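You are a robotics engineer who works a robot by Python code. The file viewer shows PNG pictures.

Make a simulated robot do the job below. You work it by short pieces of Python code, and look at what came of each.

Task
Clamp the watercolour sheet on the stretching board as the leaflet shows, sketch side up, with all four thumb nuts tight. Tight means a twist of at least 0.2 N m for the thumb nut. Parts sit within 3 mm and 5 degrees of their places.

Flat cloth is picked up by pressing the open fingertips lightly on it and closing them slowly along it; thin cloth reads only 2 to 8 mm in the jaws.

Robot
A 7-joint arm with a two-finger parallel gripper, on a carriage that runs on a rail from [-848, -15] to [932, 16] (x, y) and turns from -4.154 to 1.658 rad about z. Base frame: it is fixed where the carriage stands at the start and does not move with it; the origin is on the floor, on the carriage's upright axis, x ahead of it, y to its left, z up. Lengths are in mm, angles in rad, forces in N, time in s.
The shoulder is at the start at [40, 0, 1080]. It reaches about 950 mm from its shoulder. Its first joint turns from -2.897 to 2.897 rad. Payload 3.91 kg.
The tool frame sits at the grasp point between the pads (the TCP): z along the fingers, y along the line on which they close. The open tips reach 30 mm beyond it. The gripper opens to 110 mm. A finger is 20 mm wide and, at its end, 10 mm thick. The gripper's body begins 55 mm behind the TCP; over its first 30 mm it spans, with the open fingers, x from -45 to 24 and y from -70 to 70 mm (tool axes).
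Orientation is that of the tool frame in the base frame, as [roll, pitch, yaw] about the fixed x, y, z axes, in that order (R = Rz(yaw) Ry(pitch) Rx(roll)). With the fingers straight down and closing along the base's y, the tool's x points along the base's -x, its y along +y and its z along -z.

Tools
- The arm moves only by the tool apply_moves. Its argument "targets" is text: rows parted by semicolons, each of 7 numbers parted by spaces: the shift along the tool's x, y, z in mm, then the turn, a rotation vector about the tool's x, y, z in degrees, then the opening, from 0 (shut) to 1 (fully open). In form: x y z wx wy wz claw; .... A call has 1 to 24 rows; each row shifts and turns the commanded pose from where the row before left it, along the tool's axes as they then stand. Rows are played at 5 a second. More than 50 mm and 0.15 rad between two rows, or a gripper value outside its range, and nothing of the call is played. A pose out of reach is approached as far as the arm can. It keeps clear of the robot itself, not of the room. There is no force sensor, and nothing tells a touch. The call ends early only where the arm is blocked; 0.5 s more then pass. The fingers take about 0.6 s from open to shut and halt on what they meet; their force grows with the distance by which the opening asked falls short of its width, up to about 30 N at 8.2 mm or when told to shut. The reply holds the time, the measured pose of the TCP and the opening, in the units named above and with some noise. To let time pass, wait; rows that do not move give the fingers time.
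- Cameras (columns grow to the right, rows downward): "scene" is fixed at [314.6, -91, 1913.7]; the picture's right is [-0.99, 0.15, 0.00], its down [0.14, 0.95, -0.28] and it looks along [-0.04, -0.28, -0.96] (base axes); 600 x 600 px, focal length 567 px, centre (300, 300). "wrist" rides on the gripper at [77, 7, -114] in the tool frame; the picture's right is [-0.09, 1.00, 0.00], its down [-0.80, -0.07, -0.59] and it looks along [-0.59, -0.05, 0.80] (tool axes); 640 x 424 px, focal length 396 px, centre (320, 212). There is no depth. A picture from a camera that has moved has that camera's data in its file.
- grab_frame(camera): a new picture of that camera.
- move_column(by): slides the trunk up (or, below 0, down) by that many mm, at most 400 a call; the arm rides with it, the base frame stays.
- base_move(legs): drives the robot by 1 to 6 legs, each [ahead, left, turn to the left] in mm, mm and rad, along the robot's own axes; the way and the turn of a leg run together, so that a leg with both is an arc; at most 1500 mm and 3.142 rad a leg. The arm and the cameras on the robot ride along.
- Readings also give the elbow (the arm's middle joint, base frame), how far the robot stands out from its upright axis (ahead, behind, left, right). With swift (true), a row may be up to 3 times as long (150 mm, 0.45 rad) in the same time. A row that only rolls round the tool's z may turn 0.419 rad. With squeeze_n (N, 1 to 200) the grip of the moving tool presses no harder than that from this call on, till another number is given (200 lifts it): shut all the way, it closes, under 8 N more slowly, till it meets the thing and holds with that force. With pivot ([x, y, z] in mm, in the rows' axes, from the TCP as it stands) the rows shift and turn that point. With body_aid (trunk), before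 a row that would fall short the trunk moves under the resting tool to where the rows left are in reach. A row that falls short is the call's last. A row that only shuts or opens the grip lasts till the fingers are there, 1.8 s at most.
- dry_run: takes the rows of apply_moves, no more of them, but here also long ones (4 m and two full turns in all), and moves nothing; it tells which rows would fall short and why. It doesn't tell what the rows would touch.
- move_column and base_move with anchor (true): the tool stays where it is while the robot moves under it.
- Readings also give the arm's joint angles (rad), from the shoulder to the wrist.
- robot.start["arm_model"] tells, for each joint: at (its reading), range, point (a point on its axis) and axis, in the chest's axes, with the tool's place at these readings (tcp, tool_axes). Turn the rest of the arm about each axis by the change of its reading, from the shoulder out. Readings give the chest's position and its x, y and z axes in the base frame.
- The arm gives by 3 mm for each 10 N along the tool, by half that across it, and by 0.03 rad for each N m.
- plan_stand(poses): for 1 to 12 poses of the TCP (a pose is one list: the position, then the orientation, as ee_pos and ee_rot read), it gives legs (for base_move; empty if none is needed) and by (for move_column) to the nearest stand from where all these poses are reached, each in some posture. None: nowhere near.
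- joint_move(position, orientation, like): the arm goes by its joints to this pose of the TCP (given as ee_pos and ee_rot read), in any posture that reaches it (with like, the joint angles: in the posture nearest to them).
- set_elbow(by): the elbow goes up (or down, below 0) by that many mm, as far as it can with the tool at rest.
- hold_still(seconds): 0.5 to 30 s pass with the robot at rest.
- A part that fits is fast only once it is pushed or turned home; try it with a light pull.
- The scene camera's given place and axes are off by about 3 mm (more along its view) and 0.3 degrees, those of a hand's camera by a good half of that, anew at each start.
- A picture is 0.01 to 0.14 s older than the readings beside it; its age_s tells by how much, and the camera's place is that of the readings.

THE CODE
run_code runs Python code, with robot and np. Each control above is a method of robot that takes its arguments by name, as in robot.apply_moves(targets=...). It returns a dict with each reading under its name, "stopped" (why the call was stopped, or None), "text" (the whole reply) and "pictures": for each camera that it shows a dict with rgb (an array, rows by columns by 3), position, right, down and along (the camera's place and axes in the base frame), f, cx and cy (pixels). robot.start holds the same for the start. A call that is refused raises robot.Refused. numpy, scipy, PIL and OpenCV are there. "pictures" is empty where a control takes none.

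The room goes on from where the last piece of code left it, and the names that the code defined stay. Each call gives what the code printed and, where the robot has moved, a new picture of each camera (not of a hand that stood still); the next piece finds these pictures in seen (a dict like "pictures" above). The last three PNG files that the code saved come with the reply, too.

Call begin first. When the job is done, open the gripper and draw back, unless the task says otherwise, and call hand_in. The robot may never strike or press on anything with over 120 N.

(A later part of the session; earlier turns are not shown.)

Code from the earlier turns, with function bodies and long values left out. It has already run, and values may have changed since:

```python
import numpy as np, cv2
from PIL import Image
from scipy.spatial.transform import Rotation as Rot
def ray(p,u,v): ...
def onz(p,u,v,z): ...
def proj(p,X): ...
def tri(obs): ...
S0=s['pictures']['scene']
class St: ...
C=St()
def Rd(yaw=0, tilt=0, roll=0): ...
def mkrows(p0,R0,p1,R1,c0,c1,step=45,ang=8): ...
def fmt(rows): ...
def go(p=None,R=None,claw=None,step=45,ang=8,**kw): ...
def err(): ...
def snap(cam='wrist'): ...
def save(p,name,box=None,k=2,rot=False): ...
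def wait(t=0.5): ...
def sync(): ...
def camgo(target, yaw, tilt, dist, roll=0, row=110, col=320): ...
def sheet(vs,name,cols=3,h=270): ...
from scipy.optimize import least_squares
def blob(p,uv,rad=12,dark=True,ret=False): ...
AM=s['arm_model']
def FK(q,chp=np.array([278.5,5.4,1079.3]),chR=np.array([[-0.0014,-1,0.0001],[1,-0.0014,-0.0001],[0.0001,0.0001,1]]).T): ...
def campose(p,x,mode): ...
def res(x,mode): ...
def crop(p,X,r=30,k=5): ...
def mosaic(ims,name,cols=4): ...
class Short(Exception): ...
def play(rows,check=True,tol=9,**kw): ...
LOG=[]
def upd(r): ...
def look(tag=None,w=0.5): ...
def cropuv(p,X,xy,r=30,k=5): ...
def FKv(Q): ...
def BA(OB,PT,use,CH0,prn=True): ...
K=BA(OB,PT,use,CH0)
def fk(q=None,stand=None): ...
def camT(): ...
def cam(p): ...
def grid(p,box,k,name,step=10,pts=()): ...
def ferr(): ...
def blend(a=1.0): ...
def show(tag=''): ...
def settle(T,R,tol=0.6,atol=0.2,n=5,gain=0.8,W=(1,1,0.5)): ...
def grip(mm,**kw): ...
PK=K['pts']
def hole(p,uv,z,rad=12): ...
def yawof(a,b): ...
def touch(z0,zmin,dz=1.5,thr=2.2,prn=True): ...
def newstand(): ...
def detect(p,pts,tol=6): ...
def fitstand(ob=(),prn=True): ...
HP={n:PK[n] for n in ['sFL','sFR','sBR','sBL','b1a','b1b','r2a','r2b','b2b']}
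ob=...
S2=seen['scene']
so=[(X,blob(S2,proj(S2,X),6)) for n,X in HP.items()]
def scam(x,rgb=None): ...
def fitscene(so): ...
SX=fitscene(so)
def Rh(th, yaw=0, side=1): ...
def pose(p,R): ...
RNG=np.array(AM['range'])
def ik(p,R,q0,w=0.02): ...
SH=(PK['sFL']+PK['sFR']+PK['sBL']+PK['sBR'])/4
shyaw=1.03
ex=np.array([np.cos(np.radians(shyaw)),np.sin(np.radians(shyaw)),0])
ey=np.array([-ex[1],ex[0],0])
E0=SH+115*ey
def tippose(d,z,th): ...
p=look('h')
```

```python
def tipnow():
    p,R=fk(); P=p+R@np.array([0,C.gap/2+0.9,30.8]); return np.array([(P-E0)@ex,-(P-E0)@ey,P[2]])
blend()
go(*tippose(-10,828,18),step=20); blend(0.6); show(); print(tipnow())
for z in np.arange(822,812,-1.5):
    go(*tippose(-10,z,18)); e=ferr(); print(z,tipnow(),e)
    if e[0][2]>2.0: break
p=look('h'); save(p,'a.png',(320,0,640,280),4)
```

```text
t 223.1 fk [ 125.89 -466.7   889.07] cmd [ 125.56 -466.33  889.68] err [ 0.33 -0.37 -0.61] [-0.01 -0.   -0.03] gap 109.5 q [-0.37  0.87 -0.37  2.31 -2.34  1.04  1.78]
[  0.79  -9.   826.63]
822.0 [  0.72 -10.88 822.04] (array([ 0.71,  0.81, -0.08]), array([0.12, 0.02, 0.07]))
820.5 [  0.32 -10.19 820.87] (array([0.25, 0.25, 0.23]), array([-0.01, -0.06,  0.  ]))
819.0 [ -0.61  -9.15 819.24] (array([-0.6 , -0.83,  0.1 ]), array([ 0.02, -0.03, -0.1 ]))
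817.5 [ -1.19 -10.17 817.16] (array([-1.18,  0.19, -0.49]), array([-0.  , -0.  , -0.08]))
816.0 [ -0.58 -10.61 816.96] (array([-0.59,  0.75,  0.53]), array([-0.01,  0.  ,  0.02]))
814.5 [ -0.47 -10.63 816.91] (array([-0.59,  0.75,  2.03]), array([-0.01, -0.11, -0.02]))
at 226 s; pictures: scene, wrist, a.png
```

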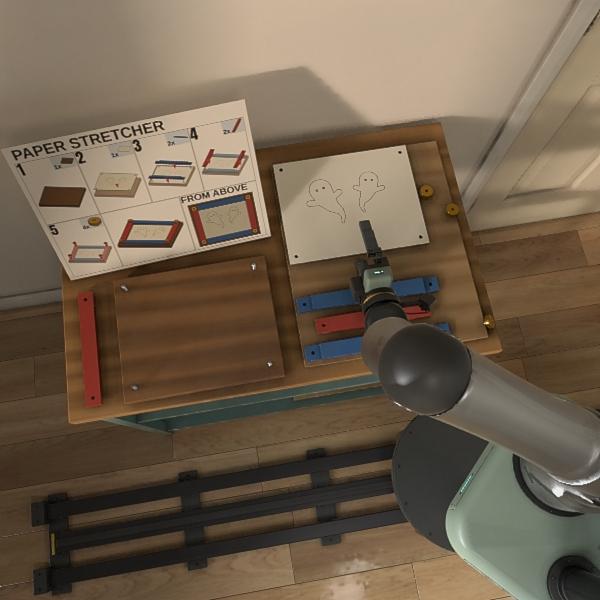

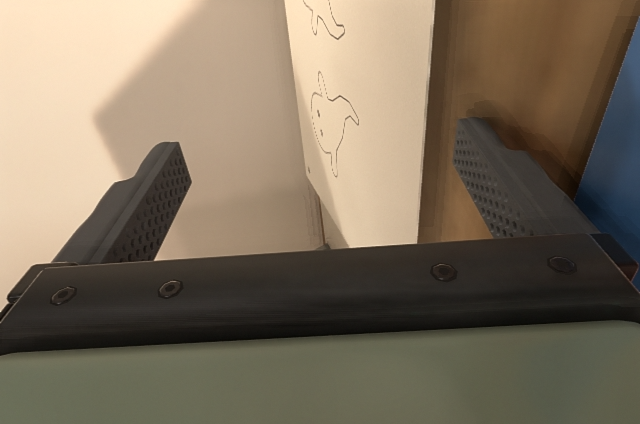

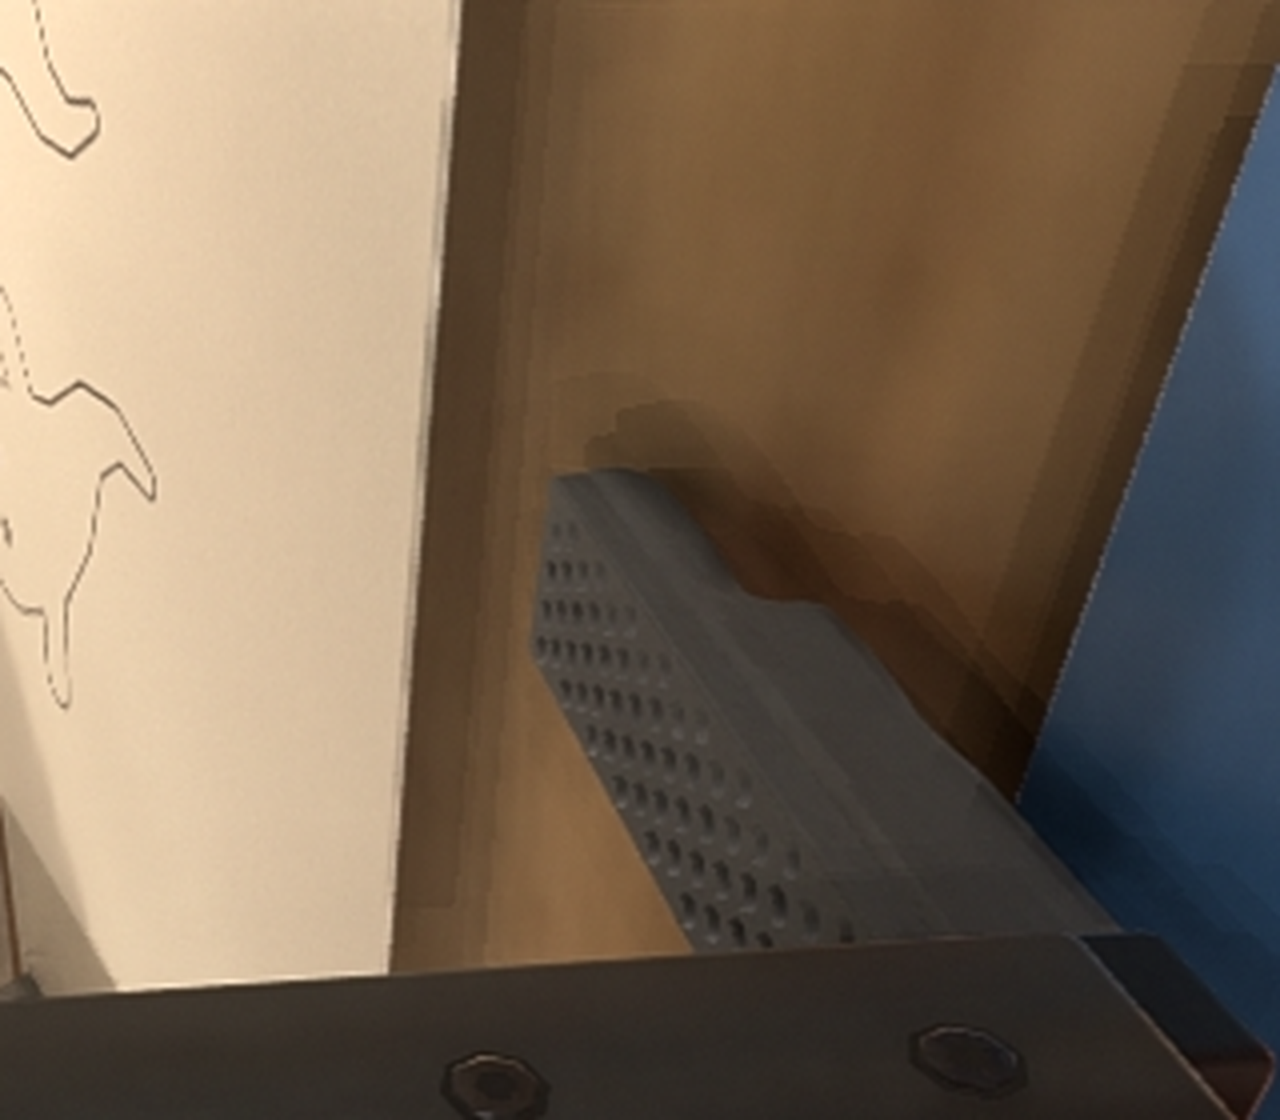

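```python
for d,z,th in [(-10,818.6,18),(-2,818.5,17),(6,818.4,15.5),(13,818.3,14),(19,818.2,13)]:
    go(*tippose(d,z,th),step=4); print(d,z,th,tipnow(),ferr())
p=look('h'); save(p,'a.png',(320,0,640,280),4)
Sx=snap('scene')
for n in ['sFL','sFR','sBL','sBR']: print(n,onz(scam(SX),*blob(Sx,proj(scam(SX),PK[n]),6),824.7),PK[n])
```

```text
-10 818.6 18 [ -1.75 -10.67 819.06] (array([-1.66,  0.71,  0.27]), array([-0.01,  0.08, -0.07]))
-2 818.5 17 [ -0.31  -2.19 818.56] (array([-0.67,  0.13, -0.11]), array([ 0.1 , -0.31,  0.07]))
6 818.4 15.5 [ -0.82   6.32 819.15] (array([-0.88, -0.16,  0.53]), array([-0.11, -0.04,  0.09]))
13 818.3 14 [ -0.    13.45 818.9 ] (array([-0.49, -0.35,  0.39]), array([-0.05, -0.44,  0.08]))
19 818.2 13 [  0.72  17.8  818.69] (array([0.44, 1.04, 0.35]), array([ 0.21, -0.21,  0.11]))
sFL [  -4.83 -506.61  824.7 ] [  -4.11 -505.21  824.5 ]
sFR [ 255.18 -502.07  824.7 ] [ 255.73 -500.67  824.74]
sBL [  -0.94 -706.16  824.7 ] [  -0.4  -705.14  824.54]
sBR [ 258.55 -701.74  824.7 ] [ 258.9  -700.19  825.49]
at 231 s; pictures: scene, wrist, a.png
```

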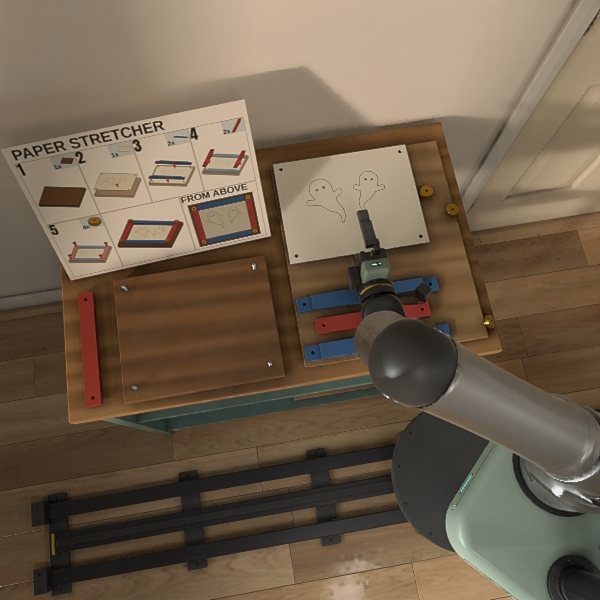

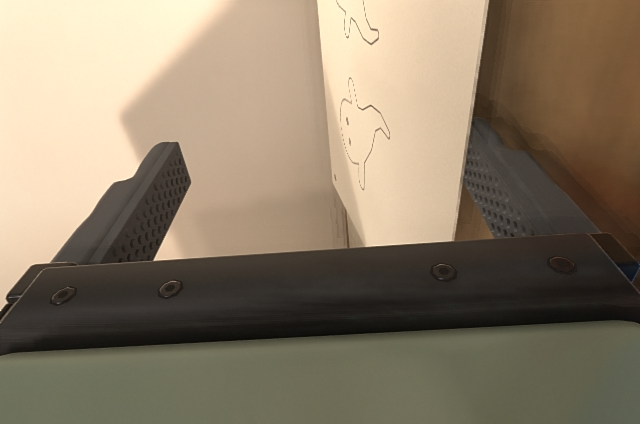

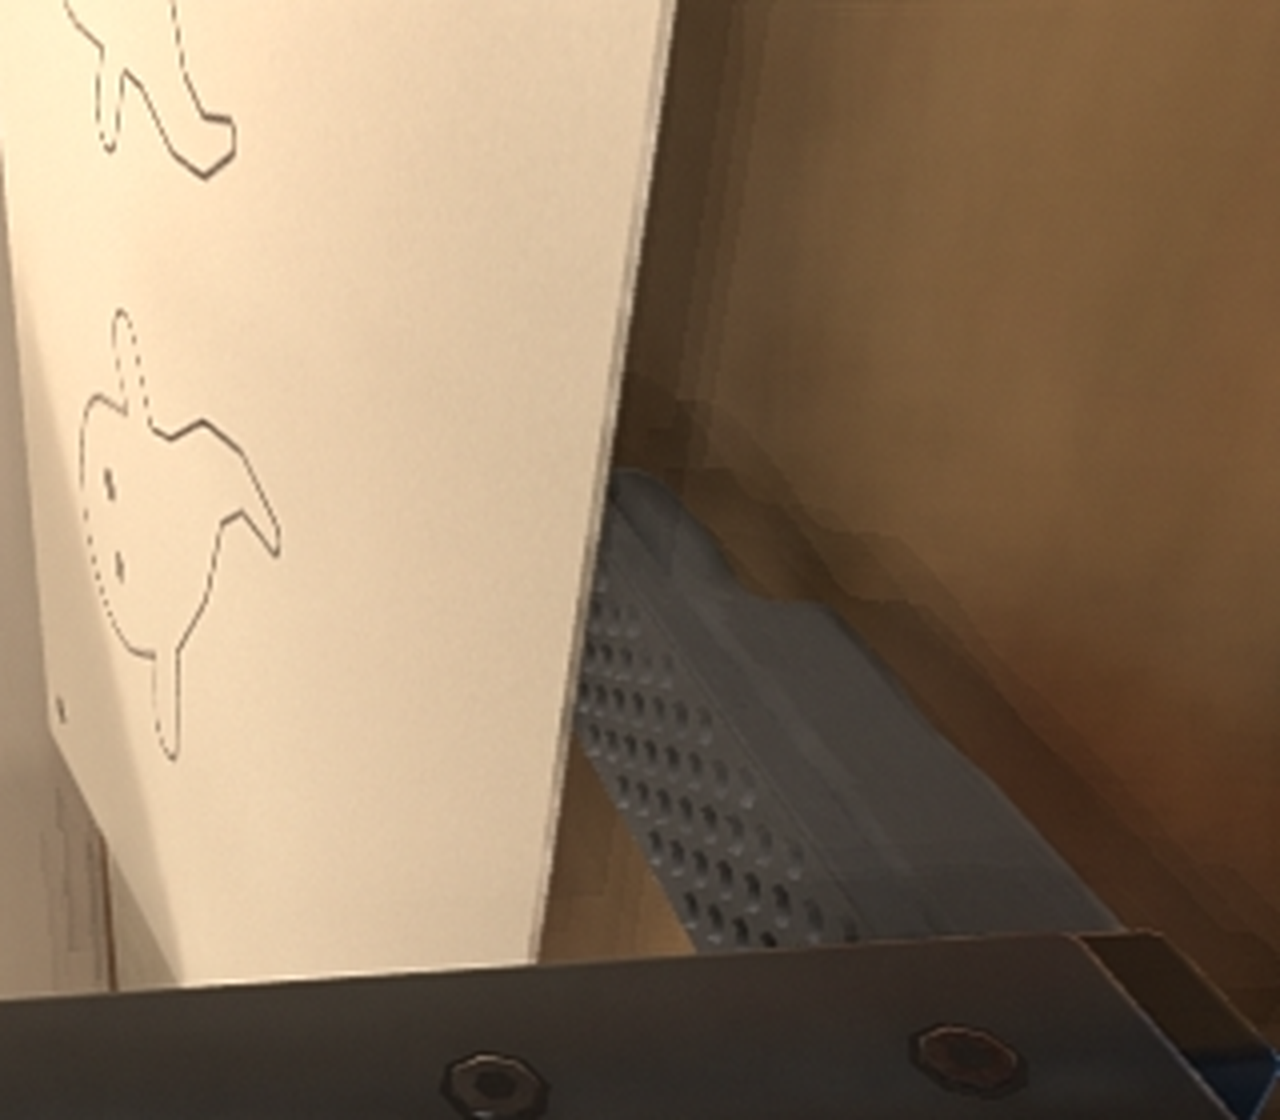

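```python
play([[0,0,0,0,0,0,g/110] for g in np.arange(106,21,-4)]); show()
p=look('h'); save(p,'a.png',(160,0,480,280),4)
```

```text
t 235.9 fk [ 125.33 -488.36  879.83] cmd [ 125.49 -489.36  879.5 ] err [-0.16  1.    0.33] [-0.08  0.    0.11] gap 21.9 q [-0.35  0.96 -0.38  2.25 -2.34  1.13  1.81]
at 236 s; pictures: scene, wrist, a.png
```

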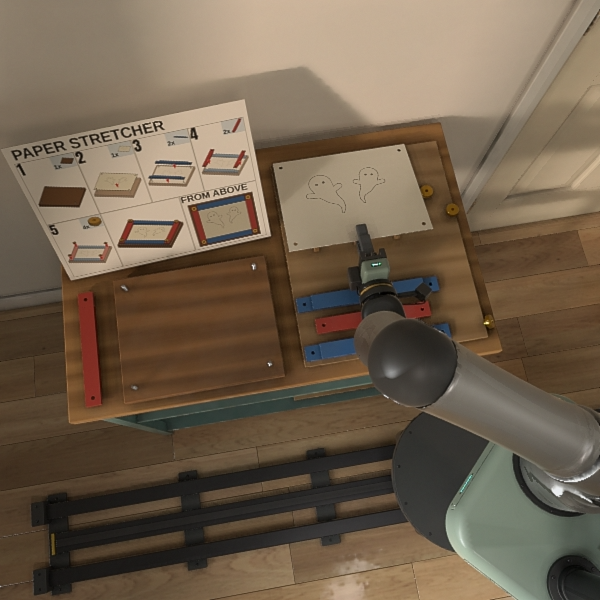

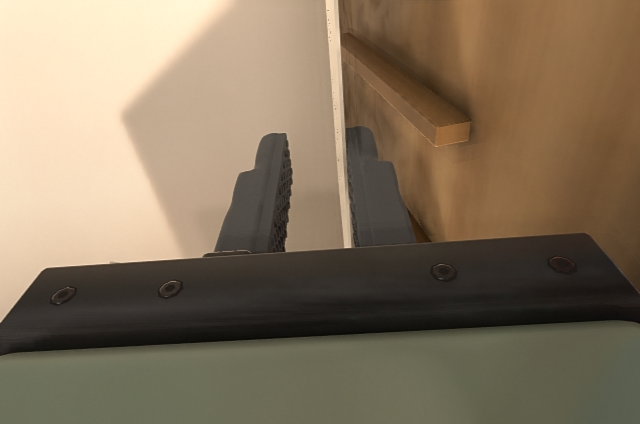

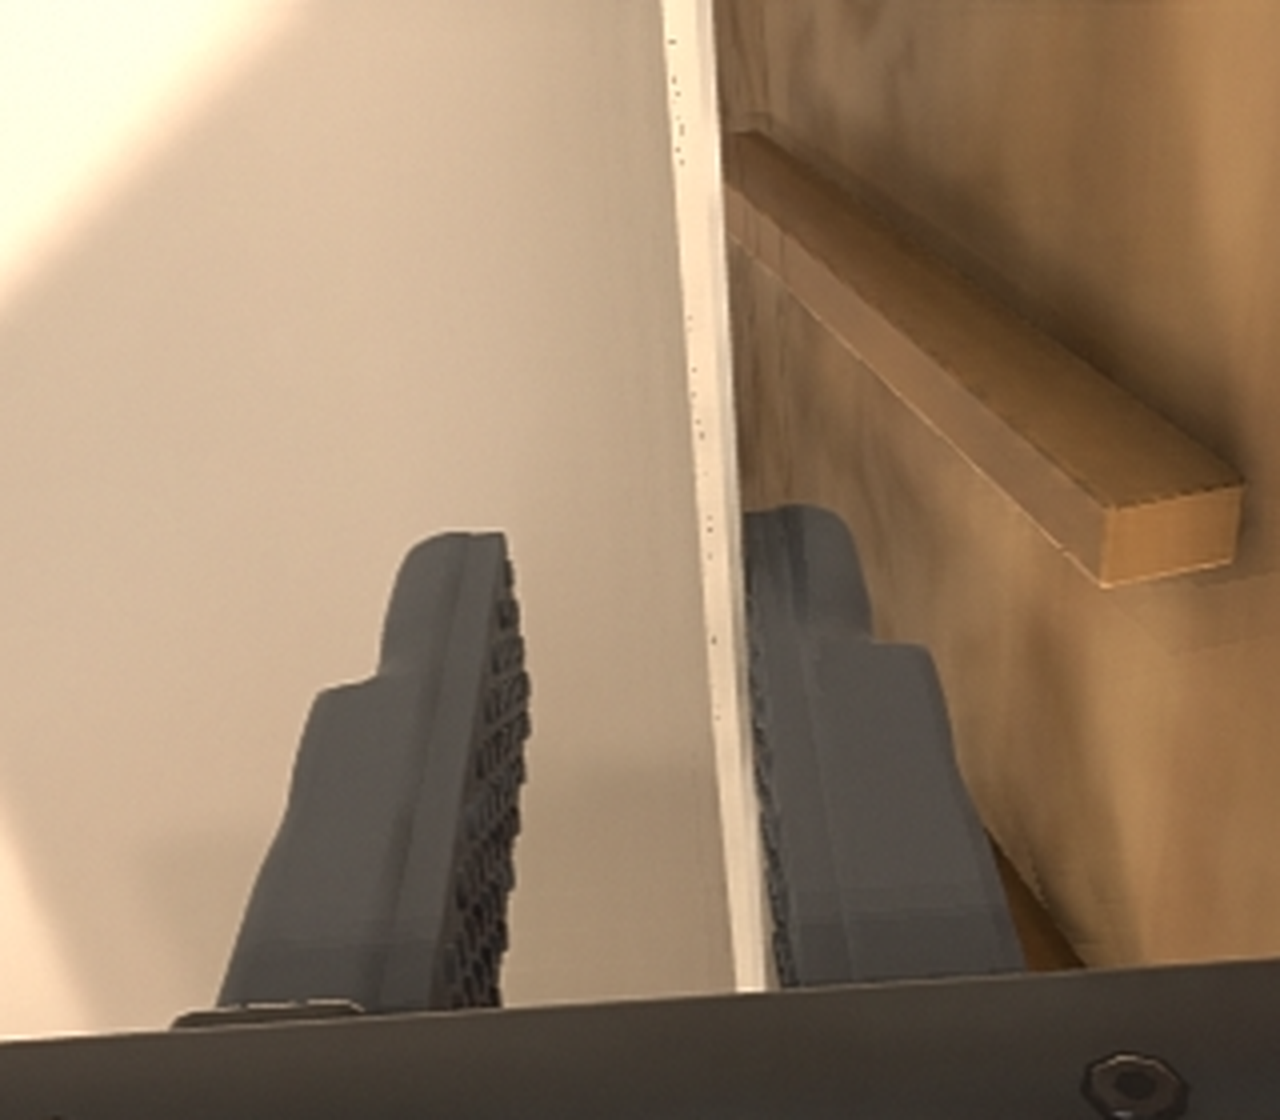

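```python
play([[0,0,0,0,0,0,g/110] for g in (18,14,10,6)]); print(grip(0)); wait(); show()
go(C.cp+[0,8,20],step=4); p=look('h'); save(p,'a.png',(160,0,480,280),3); print(C.gap)
go(C.cp+[0,10,5],Rh(0,shyaw,-1),step=4,ang=2); p=look('h'); save(p,'b.png',(160,0,480,280),3); show()
```

```text
0.4
 t 239.3 fk [ 125.41 -488.36  879.87] cmd [ 125.49 -489.36  879.5 ] err [-0.08  1.01  0.37] [0.01 0.07 0.11] gap 0.4 q [-0.35  0.95 -0.38  2.25 -2.34  1.13  1.81]
0.4
 t 243.5 fk [ 125.92 -471.34  905.25] cmd [ 125.49 -471.36  904.5 ] err [0.42 0.03 0.75] [ 0.06 -0.06  0.14] gap 0.4 q [-0.42  1.02 -0.4   2.27 -2.22  1.36  1.86]
at 243 s; pictures: scene, wrist, a.png, b.png
```

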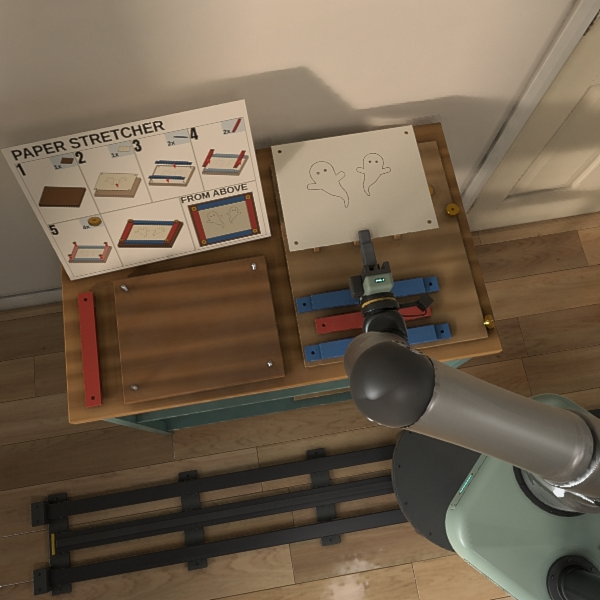

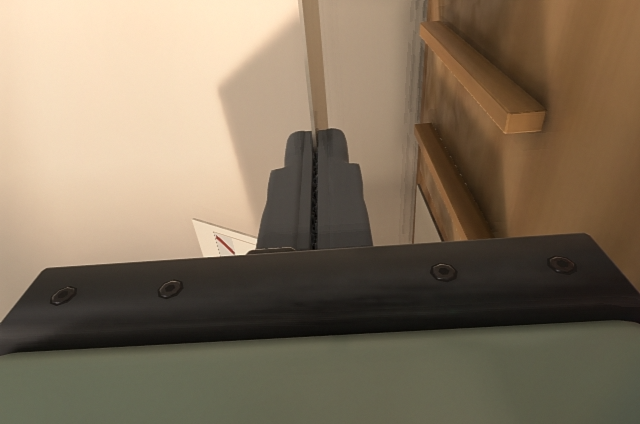

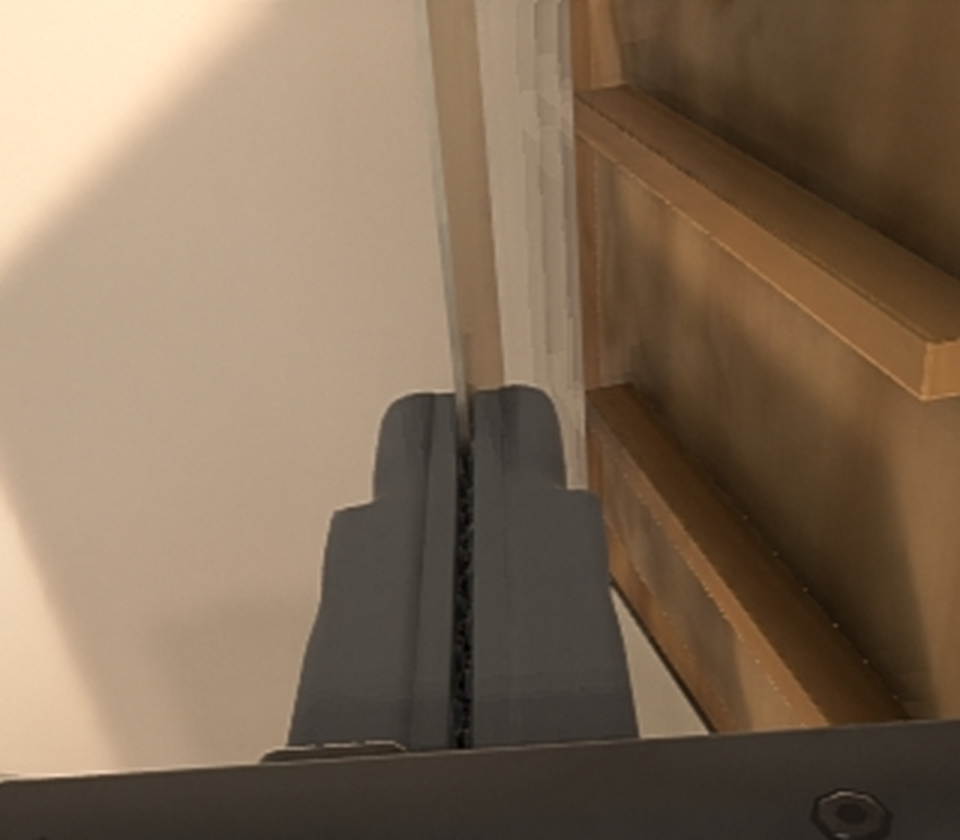

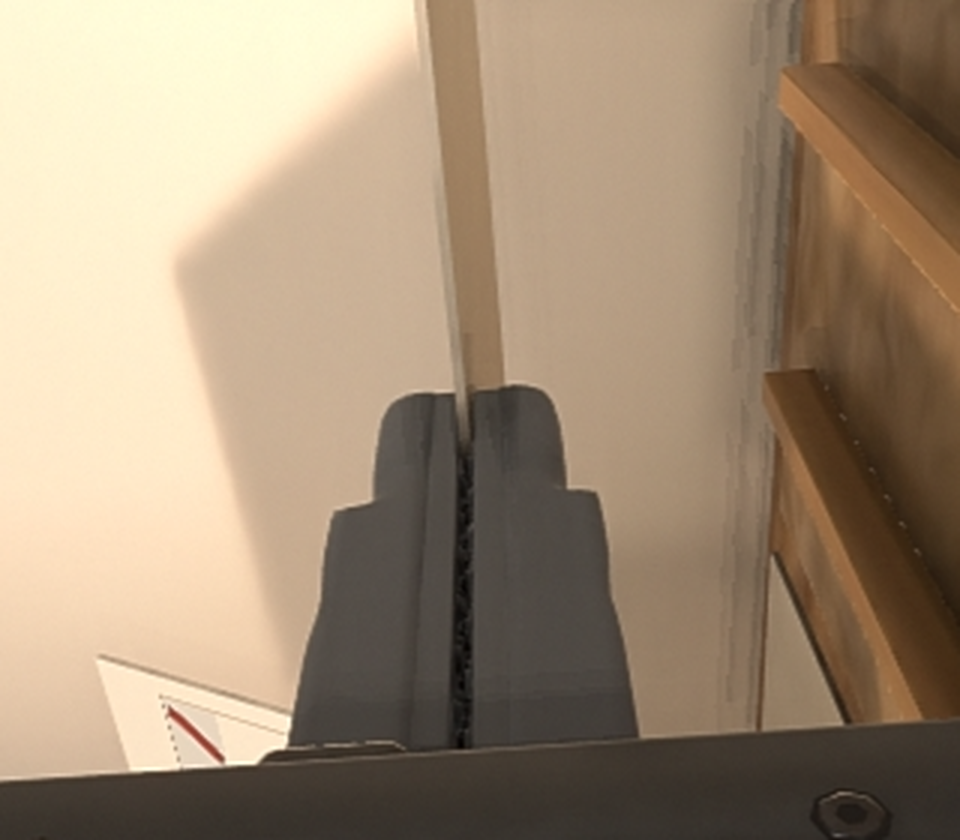

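```python
go([138,-350,905],step=15); show()
go([467,-258,885],Rh(0,1.6,-1),step=15); show(); p=look('h')
Sx=snap('scene'); save(Sx,'a.png',(90,220,330,430),5)
```

```text
t 245.6 fk [ 136.21 -348.97  906.74] cmd [ 138. -350.  905.] err [-1.79  1.03  1.74] [ 0.   -0.04  0.1 ] gap 0.4 q [-0.61  0.98 -0.21  2.43 -1.93  1.49  1.88]
 t 250.6 fk [ 464.26 -257.36  886.63] cmd [ 467. -258.  885.] err [-2.74  0.64  1.63] [ 0.2   0.01 -0.22] gap 0.4 q [-0.79  1.21 -0.05  1.4  -1.58  1.5   1.04]
at 251 s; pictures: scene, wrist, a.png
```

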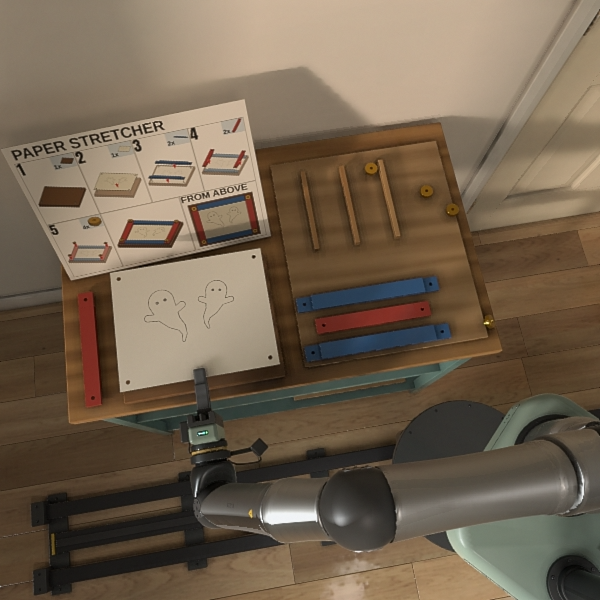

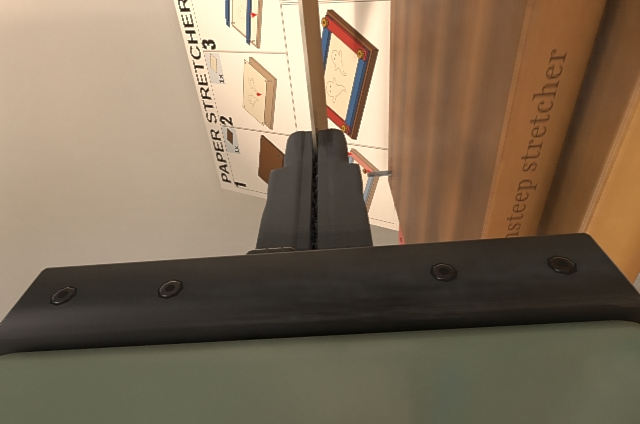

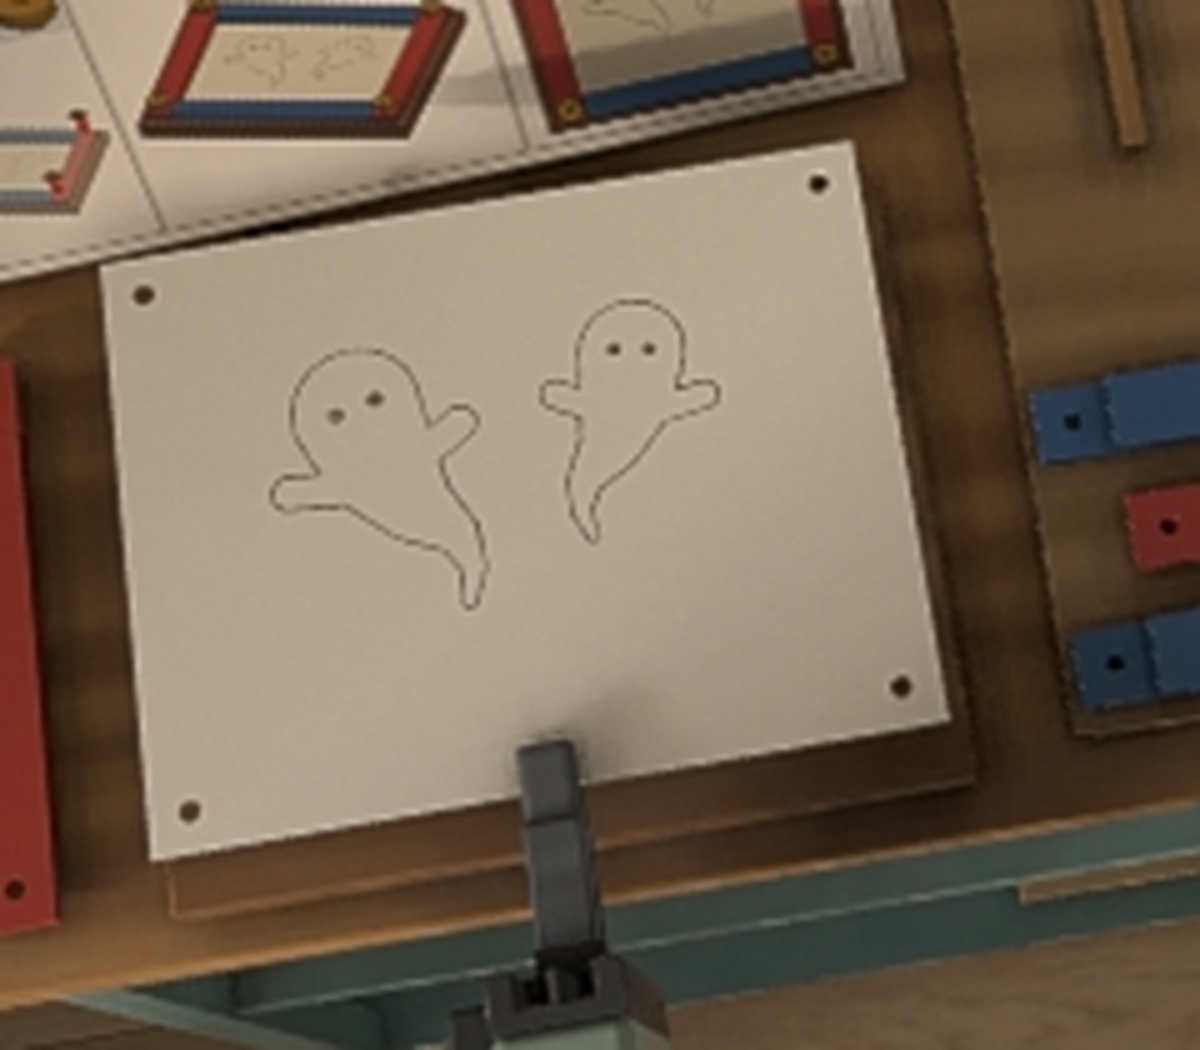

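```python
c=camT()
def onplane(c,u,v,ax,val):
    o,d=ray(c,u,v); return o+d*(val-o[ax])/d[ax]
for u,v in [(160+476/3,0.5),(160+503/3,125)]: print('far edge',onplane(c,u,v,2,245))
for u,v in [(160+414/3,0.5),(160+427/3,0.5),(160+455/3,128)]: print('near edge',onplane(c,u,v,2,15))
ST={n:PK['t'+n].copy() for n in ['FL','FR','BR','BL']}
# regular rectangle fit
Cb=np.mean(list(ST.values()),0); loc=dict(FL=(-130,100),FR=(130,100),BR=(130,-100),BL=(-130,-100))
def rigid2(A,B):
    A=np.array(A)[:,:2];B=np.array(B)[:,:2];a=A-A.mean(0);b=B-B.mean(0)
    th=np.arctan2((a[:,0]*b[:,1]-a[:,1]*b[:,0]).sum(),(a*b).sum()); return B.mean(0)-A.mean(0),np.degrees(th)
_,byaw=rigid2([loc[n] for n in ST],[ST[n] for n in ST]); print(Cb,byaw)
Rb=Rot.from_euler('z',byaw,degrees=True).as_matrix()
STUD={n:Cb+Rb@np.r_[loc[n],0] for n in loc}; print(STUD)
def sheetmeas(sag,nf=3):
    tp,tR=fk(); out={}
    fr=[snap('scene')['rgb'].astype(float) for i in range(nf)]; Sx=dict(rgb=np.mean(fr,0)); sc=scam(SX)
    for n,(a,b) in loc.items():
        X=tp+tR@np.array([-a,-0.6+sag*(130-b)/230,130-b]); bb=blob(Sx,proj(sc,X),6)
        if bb is None: print('no',n); continue
        out[n]=onz(sc,*bb,X[2])
    return out,tp,tR,Sx
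out,tp,tR,Sx=sheetmeas(1.5)
for n in out: print(n,out[n],tR.T@(out[n]-tp),out[n]-STUD[n])
print(rigid2([STUD[n] for n in out],[out[n] for n in out]), np.linalg.norm(out['FL']-out['FR']),np.linalg.norm(out['BL']-out['BR']),np.linalg.norm(out['FL']-out['BL']),np.linalg.norm(out['FR']-out['BR']))
```

```text
far edge [ 24.05   1.93 245.  ]
far edge [-84.01   1.05 245.  ]
near edge [58.14 -0.49 15.  ]
near edge [58.03  0.76 15.  ]
near edge [18.05 -0.5  15.  ]
[ 470.29 -385.3   846.8 ] 1.615664880135804
{'FL': array([ 337.52, -289.01,  846.8 ]), 'FR': array([ 597.42, -281.68,  846.8 ]), 'BR': array([ 603.06, -481.6 ,  846.8 ]), 'BL': array([ 343.16, -488.93,  846.8 ])}
FL [ 334.76 -290.43  886.86] [130.28  -0.4   29.4 ] [-2.76 -1.42 40.06]
FR [ 594.53 -284.11  886.51] [-129.56   -0.41   30.43] [-2.89 -2.43 39.71]
BR [ 599.54 -483.97  884.55] [-128.92    0.9   230.36] [-3.51 -2.37 37.75]
BL [ 339.86 -490.07  884.9 ] [130.83   0.9  229.11] [-3.3  -1.14 38.1 ]
(array([-3.11, -1.84]), np.float64(-0.2161931342177098)) 259.84480246618614 259.75420529370183 199.7137249292777 199.9333657563514
at 251 s; pictures: none, as the robot has not moved
```

```python
HT={n:tR.T@(out[n]-tp) for n in out}
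def sheet_err():
    tp,tR=fk(); H={n:tp+tR@HT[n] for n in HT}
    return H,rigid2([STUD[n] for n in H],[H[n] for n in H])
def sheet_target(z,th=-0.3):
    tp,tR=fk(); R=Rh(th,0,-1); H=[R@HT[n] for n in HT]
    _,a=rigid2(H,[STUD[n] for n in HT]); R=Rh(th,a,-1); T=Cb-np.mean([R@HT[n] for n in HT],0); T[2]=z; return T,R
blend(); T,R=sheet_target(868); go(T,R,step=6); print(settle(T,R,tol=0.6,atol=0.12,n=6)); show(); print(sheet_err())
out2,tp2,tR2,Sx=sheetmeas(1.5)
for n in out2: print(n,out2[n],tR2.T@(out2[n]-tp2),out2[n]-STUD[n])
save(Sx['rgb'].astype(np.uint8),'a.png',(90,220,330,430),5)
```

```text
False
 t 255.2 fk [ 467.55 -255.29  868.66] cmd [ 466.78 -255.53  868.  ] err [0.77 0.24 0.66] [ 0.06 -0.33 -0.23] gap 0.4 q [-0.79  1.26 -0.06  1.35 -1.58  1.51  1.05]
({'FL': array([ 338.15, -288.33,  868.43]), 'FR': array([ 597.91, -282.07,  869.96]), 'BR': array([ 602.88, -481.94,  869.53]), 'BL': array([ 343.2 , -487.98,  868.01])}, (array([0.25, 0.23]), np.float64(-0.22875929930989583)))
FL [ 338.17 -288.51  868.44] [130.27  -0.41  29.58] [ 0.65  0.5  21.64]
FR [ 597.65 -281.48  869.96] [-129.31   -0.41   29.84] [ 0.23  0.2  23.16]
BR [ 603.15 -481.13  869.54] [-129.21    0.89  229.56] [ 0.09  0.47 22.74]
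BL [ 343.83 -488.09  868.02] [130.21   0.9  229.23] [ 0.67  0.84 21.22]
at 255 s; pictures: scene, wrist, a.png
```

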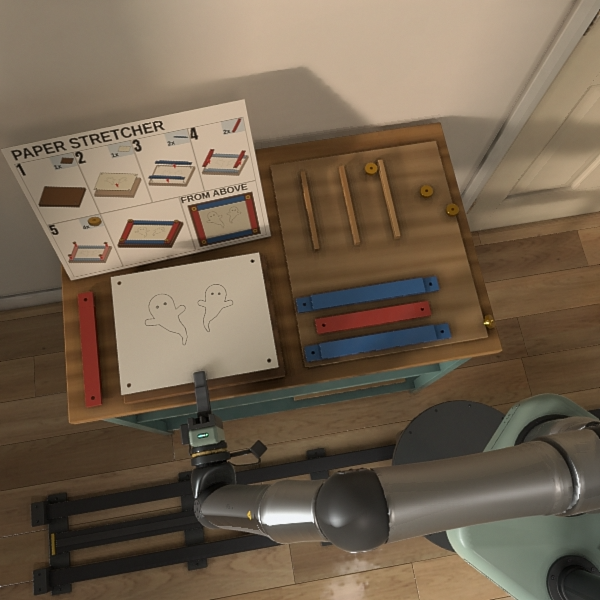

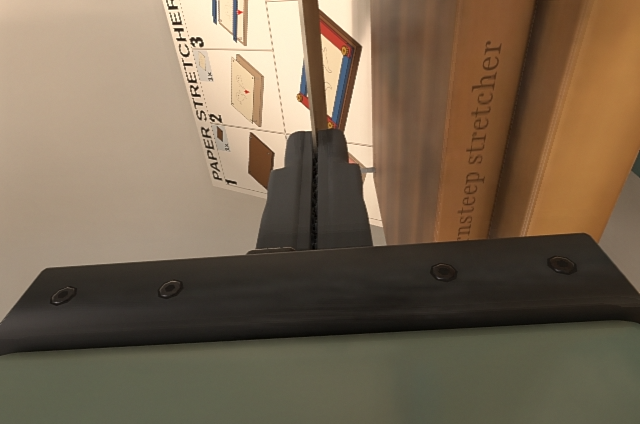

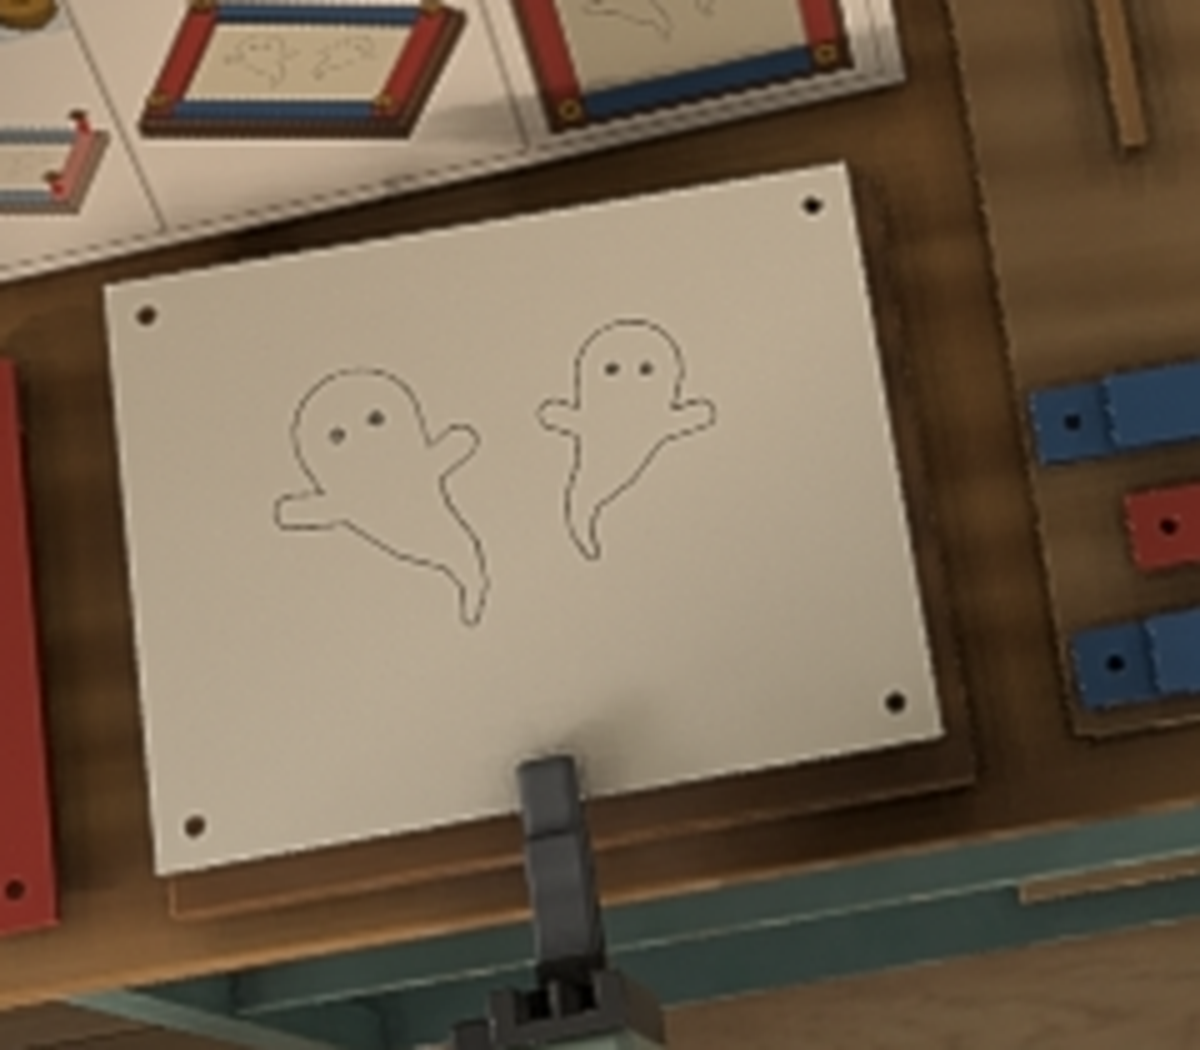

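```python
HT={n:(HT[n]+tR2.T@(out2[n]-tp2))/2 for n in HT}
def hmax():
    H,_=sheet_err(); return max(np.linalg.norm((H[n]-STUD[n])[:2]) for n in H)
T,R=sheet_target(850.5); blend(0.6); go(T,R,step=5)
for i in range(8):
    print(hmax(),sheet_err()[1],fk()[0])
    if hmax()<0.75: break
    blend(0.7); go(T,R)
print(sheet_err()[0])
p=look('h'); save(p,'b.png',(240,100,420,260),6)
Sx=snap('scene'); sc=scam(SX)
def scrop(S,X,r=12,k=14):
    uv=proj(scam(SX),X); u,v=int(uv[0]),int(uv[1]); a=S['rgb'][v-r:v+r,u-r:u+r].astype(np.uint8)
    return np.array(Image.fromarray(a).resize((2*r*k,2*r*k),Image.BICUBIC))
mosaic([scrop(Sx,STUD[n]) for n in ['BR','BL','FR','FL']],'a.png',cols=2)
```

```text
1.3990806299662926 (array([-0.83,  0.61]), np.float64(-0.13984908348772854)) [ 466.39 -255.04  850.29]
1.337369783288426 (array([ 0.48, -0.56]), np.float64(0.19003898694435745)) [ 466.96 -256.23  849.9 ]
1.5569467567034392 (array([-0.45, -0.6 ]), np.float64(0.26640504073215254)) [ 465.85 -256.28  850.34]
1.7525039440669643 (array([-0.49,  0.64]), np.float64(-0.3150960036597473)) [ 467.12 -255.    849.64]
1.4043238610331643 (array([ 0.68, -0.13]), np.float64(0.21755686699614865)) [ 467.09 -255.81  850.7 ]
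1.2775195081004773 (array([-0.21, -0.55]), np.float64(-0.22731848357789605)) [ 467.2  -256.2   850.24]
0.9307438076224588 (array([0.02, 0.58]), np.float64(0.13783936763702068)) [ 466.62 -255.09  851.17]
1.3243225564546548 (array([-0.01, -0.55]), np.float64(-0.26756653516087175)) [ 467.51 -256.2   850.87]
{'FL': array([ 337.13, -289.39,  851.73]), 'FR': array([ 596.71, -281.05,  851.34]), 'BR': array([ 603.25, -480.77,  851.91]), 'BL': array([ 343.8 , -488.97,  852.3 ])}
at 261 s; pictures: scene, wrist, b.png, a.png
```

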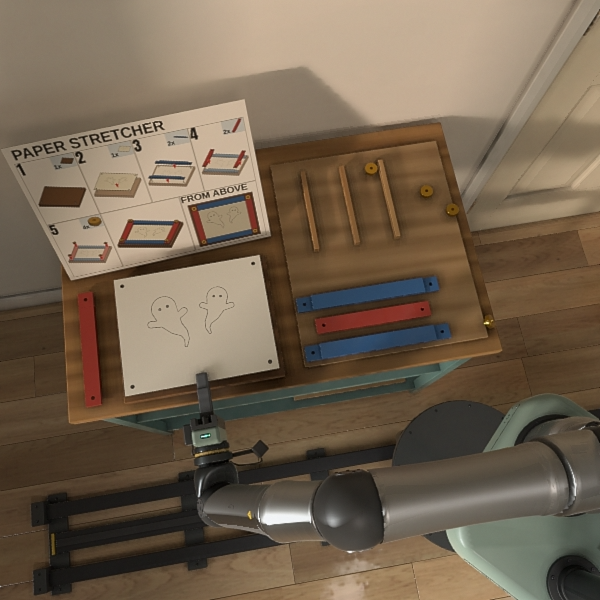

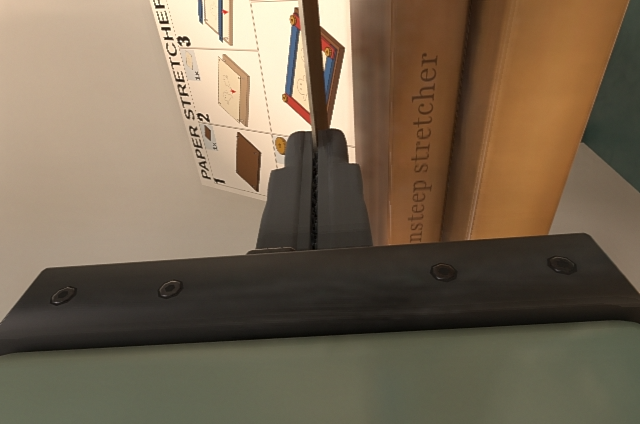

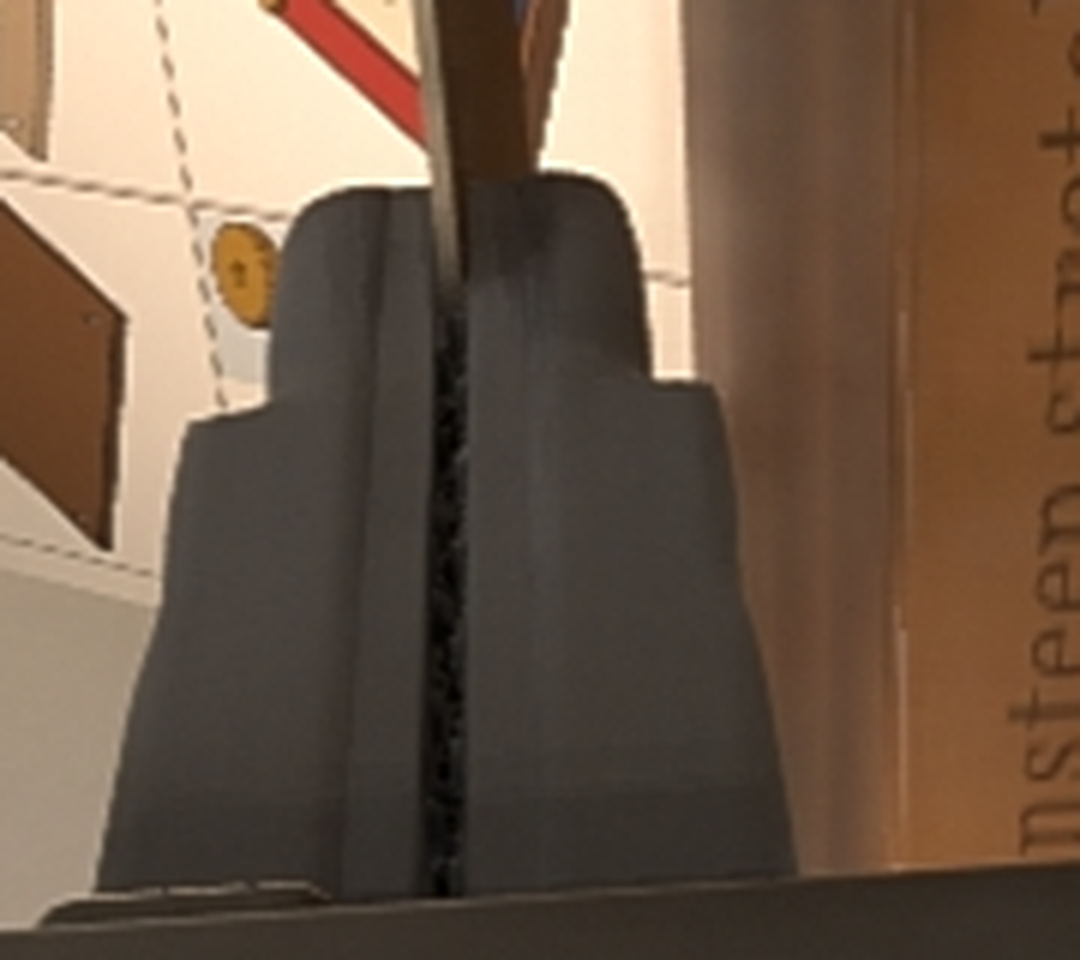

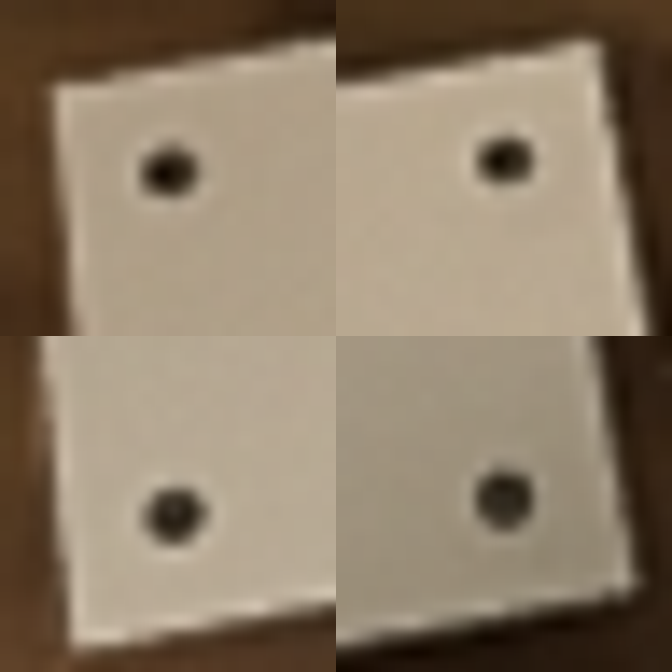

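```python
blend(0.25); ims=[]
for z in (848.5,846.5,844.5,842.5):
    go([T[0],T[1],z],R); H,e=sheet_err(); print(z,hmax(),e,[round(H[n][2],1) for n in H],ferr())
    p=look('h',w=0); ims.append(np.array(Image.fromarray(p['rgb'][0:150,280:350]).resize((350,750),Image.BICUBIC)))
mosaic(ims,'b.png',cols=4)
Sx=snap('scene'); mosaic([scrop(Sx,STUD[n]) for n in ['BR','BL','FR','FL']],'a.png',cols=2)
```

```text
848.5 0.9763550718387105 (array([-0.04,  0.29]), np.float64(0.24667522530014402)) [np.float64(850.1), np.float64(849.5), np.float64(850.1), np.float64(850.7)] (array([-0.6 ,  0.27,  0.63]), array([-0.25,  0.14,  0.25]))
846.5 1.27683122932271 (array([0.68, 0.38]), np.float64(0.16048946246941762)) [np.float64(847.1), np.float64(845.9), np.float64(846.6), np.float64(847.7)] (array([ 0.32,  0.37, -0.69]), array([-0.26,  0.24,  0.16]))
844.5 1.6540212792343552 (array([1.01, 0.4 ]), np.float64(0.19666947186782302)) [np.float64(845.9), np.float64(845.2), np.float64(845.7), np.float64(846.3)] (array([0.56, 0.39, 0.39]), array([-0.21,  0.13,  0.2 ]))
842.5 1.768548864022507 (array([1.1 , 0.44]), np.float64(0.21216445959055333)) [np.float64(843.7), np.float64(843.3), np.float64(843.7), np.float64(844.1)] (array([0.62, 0.42, 0.3 ]), array([-0.21,  0.08,  0.21]))
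at 264 s; pictures: scene, wrist, b.png, a.png
```

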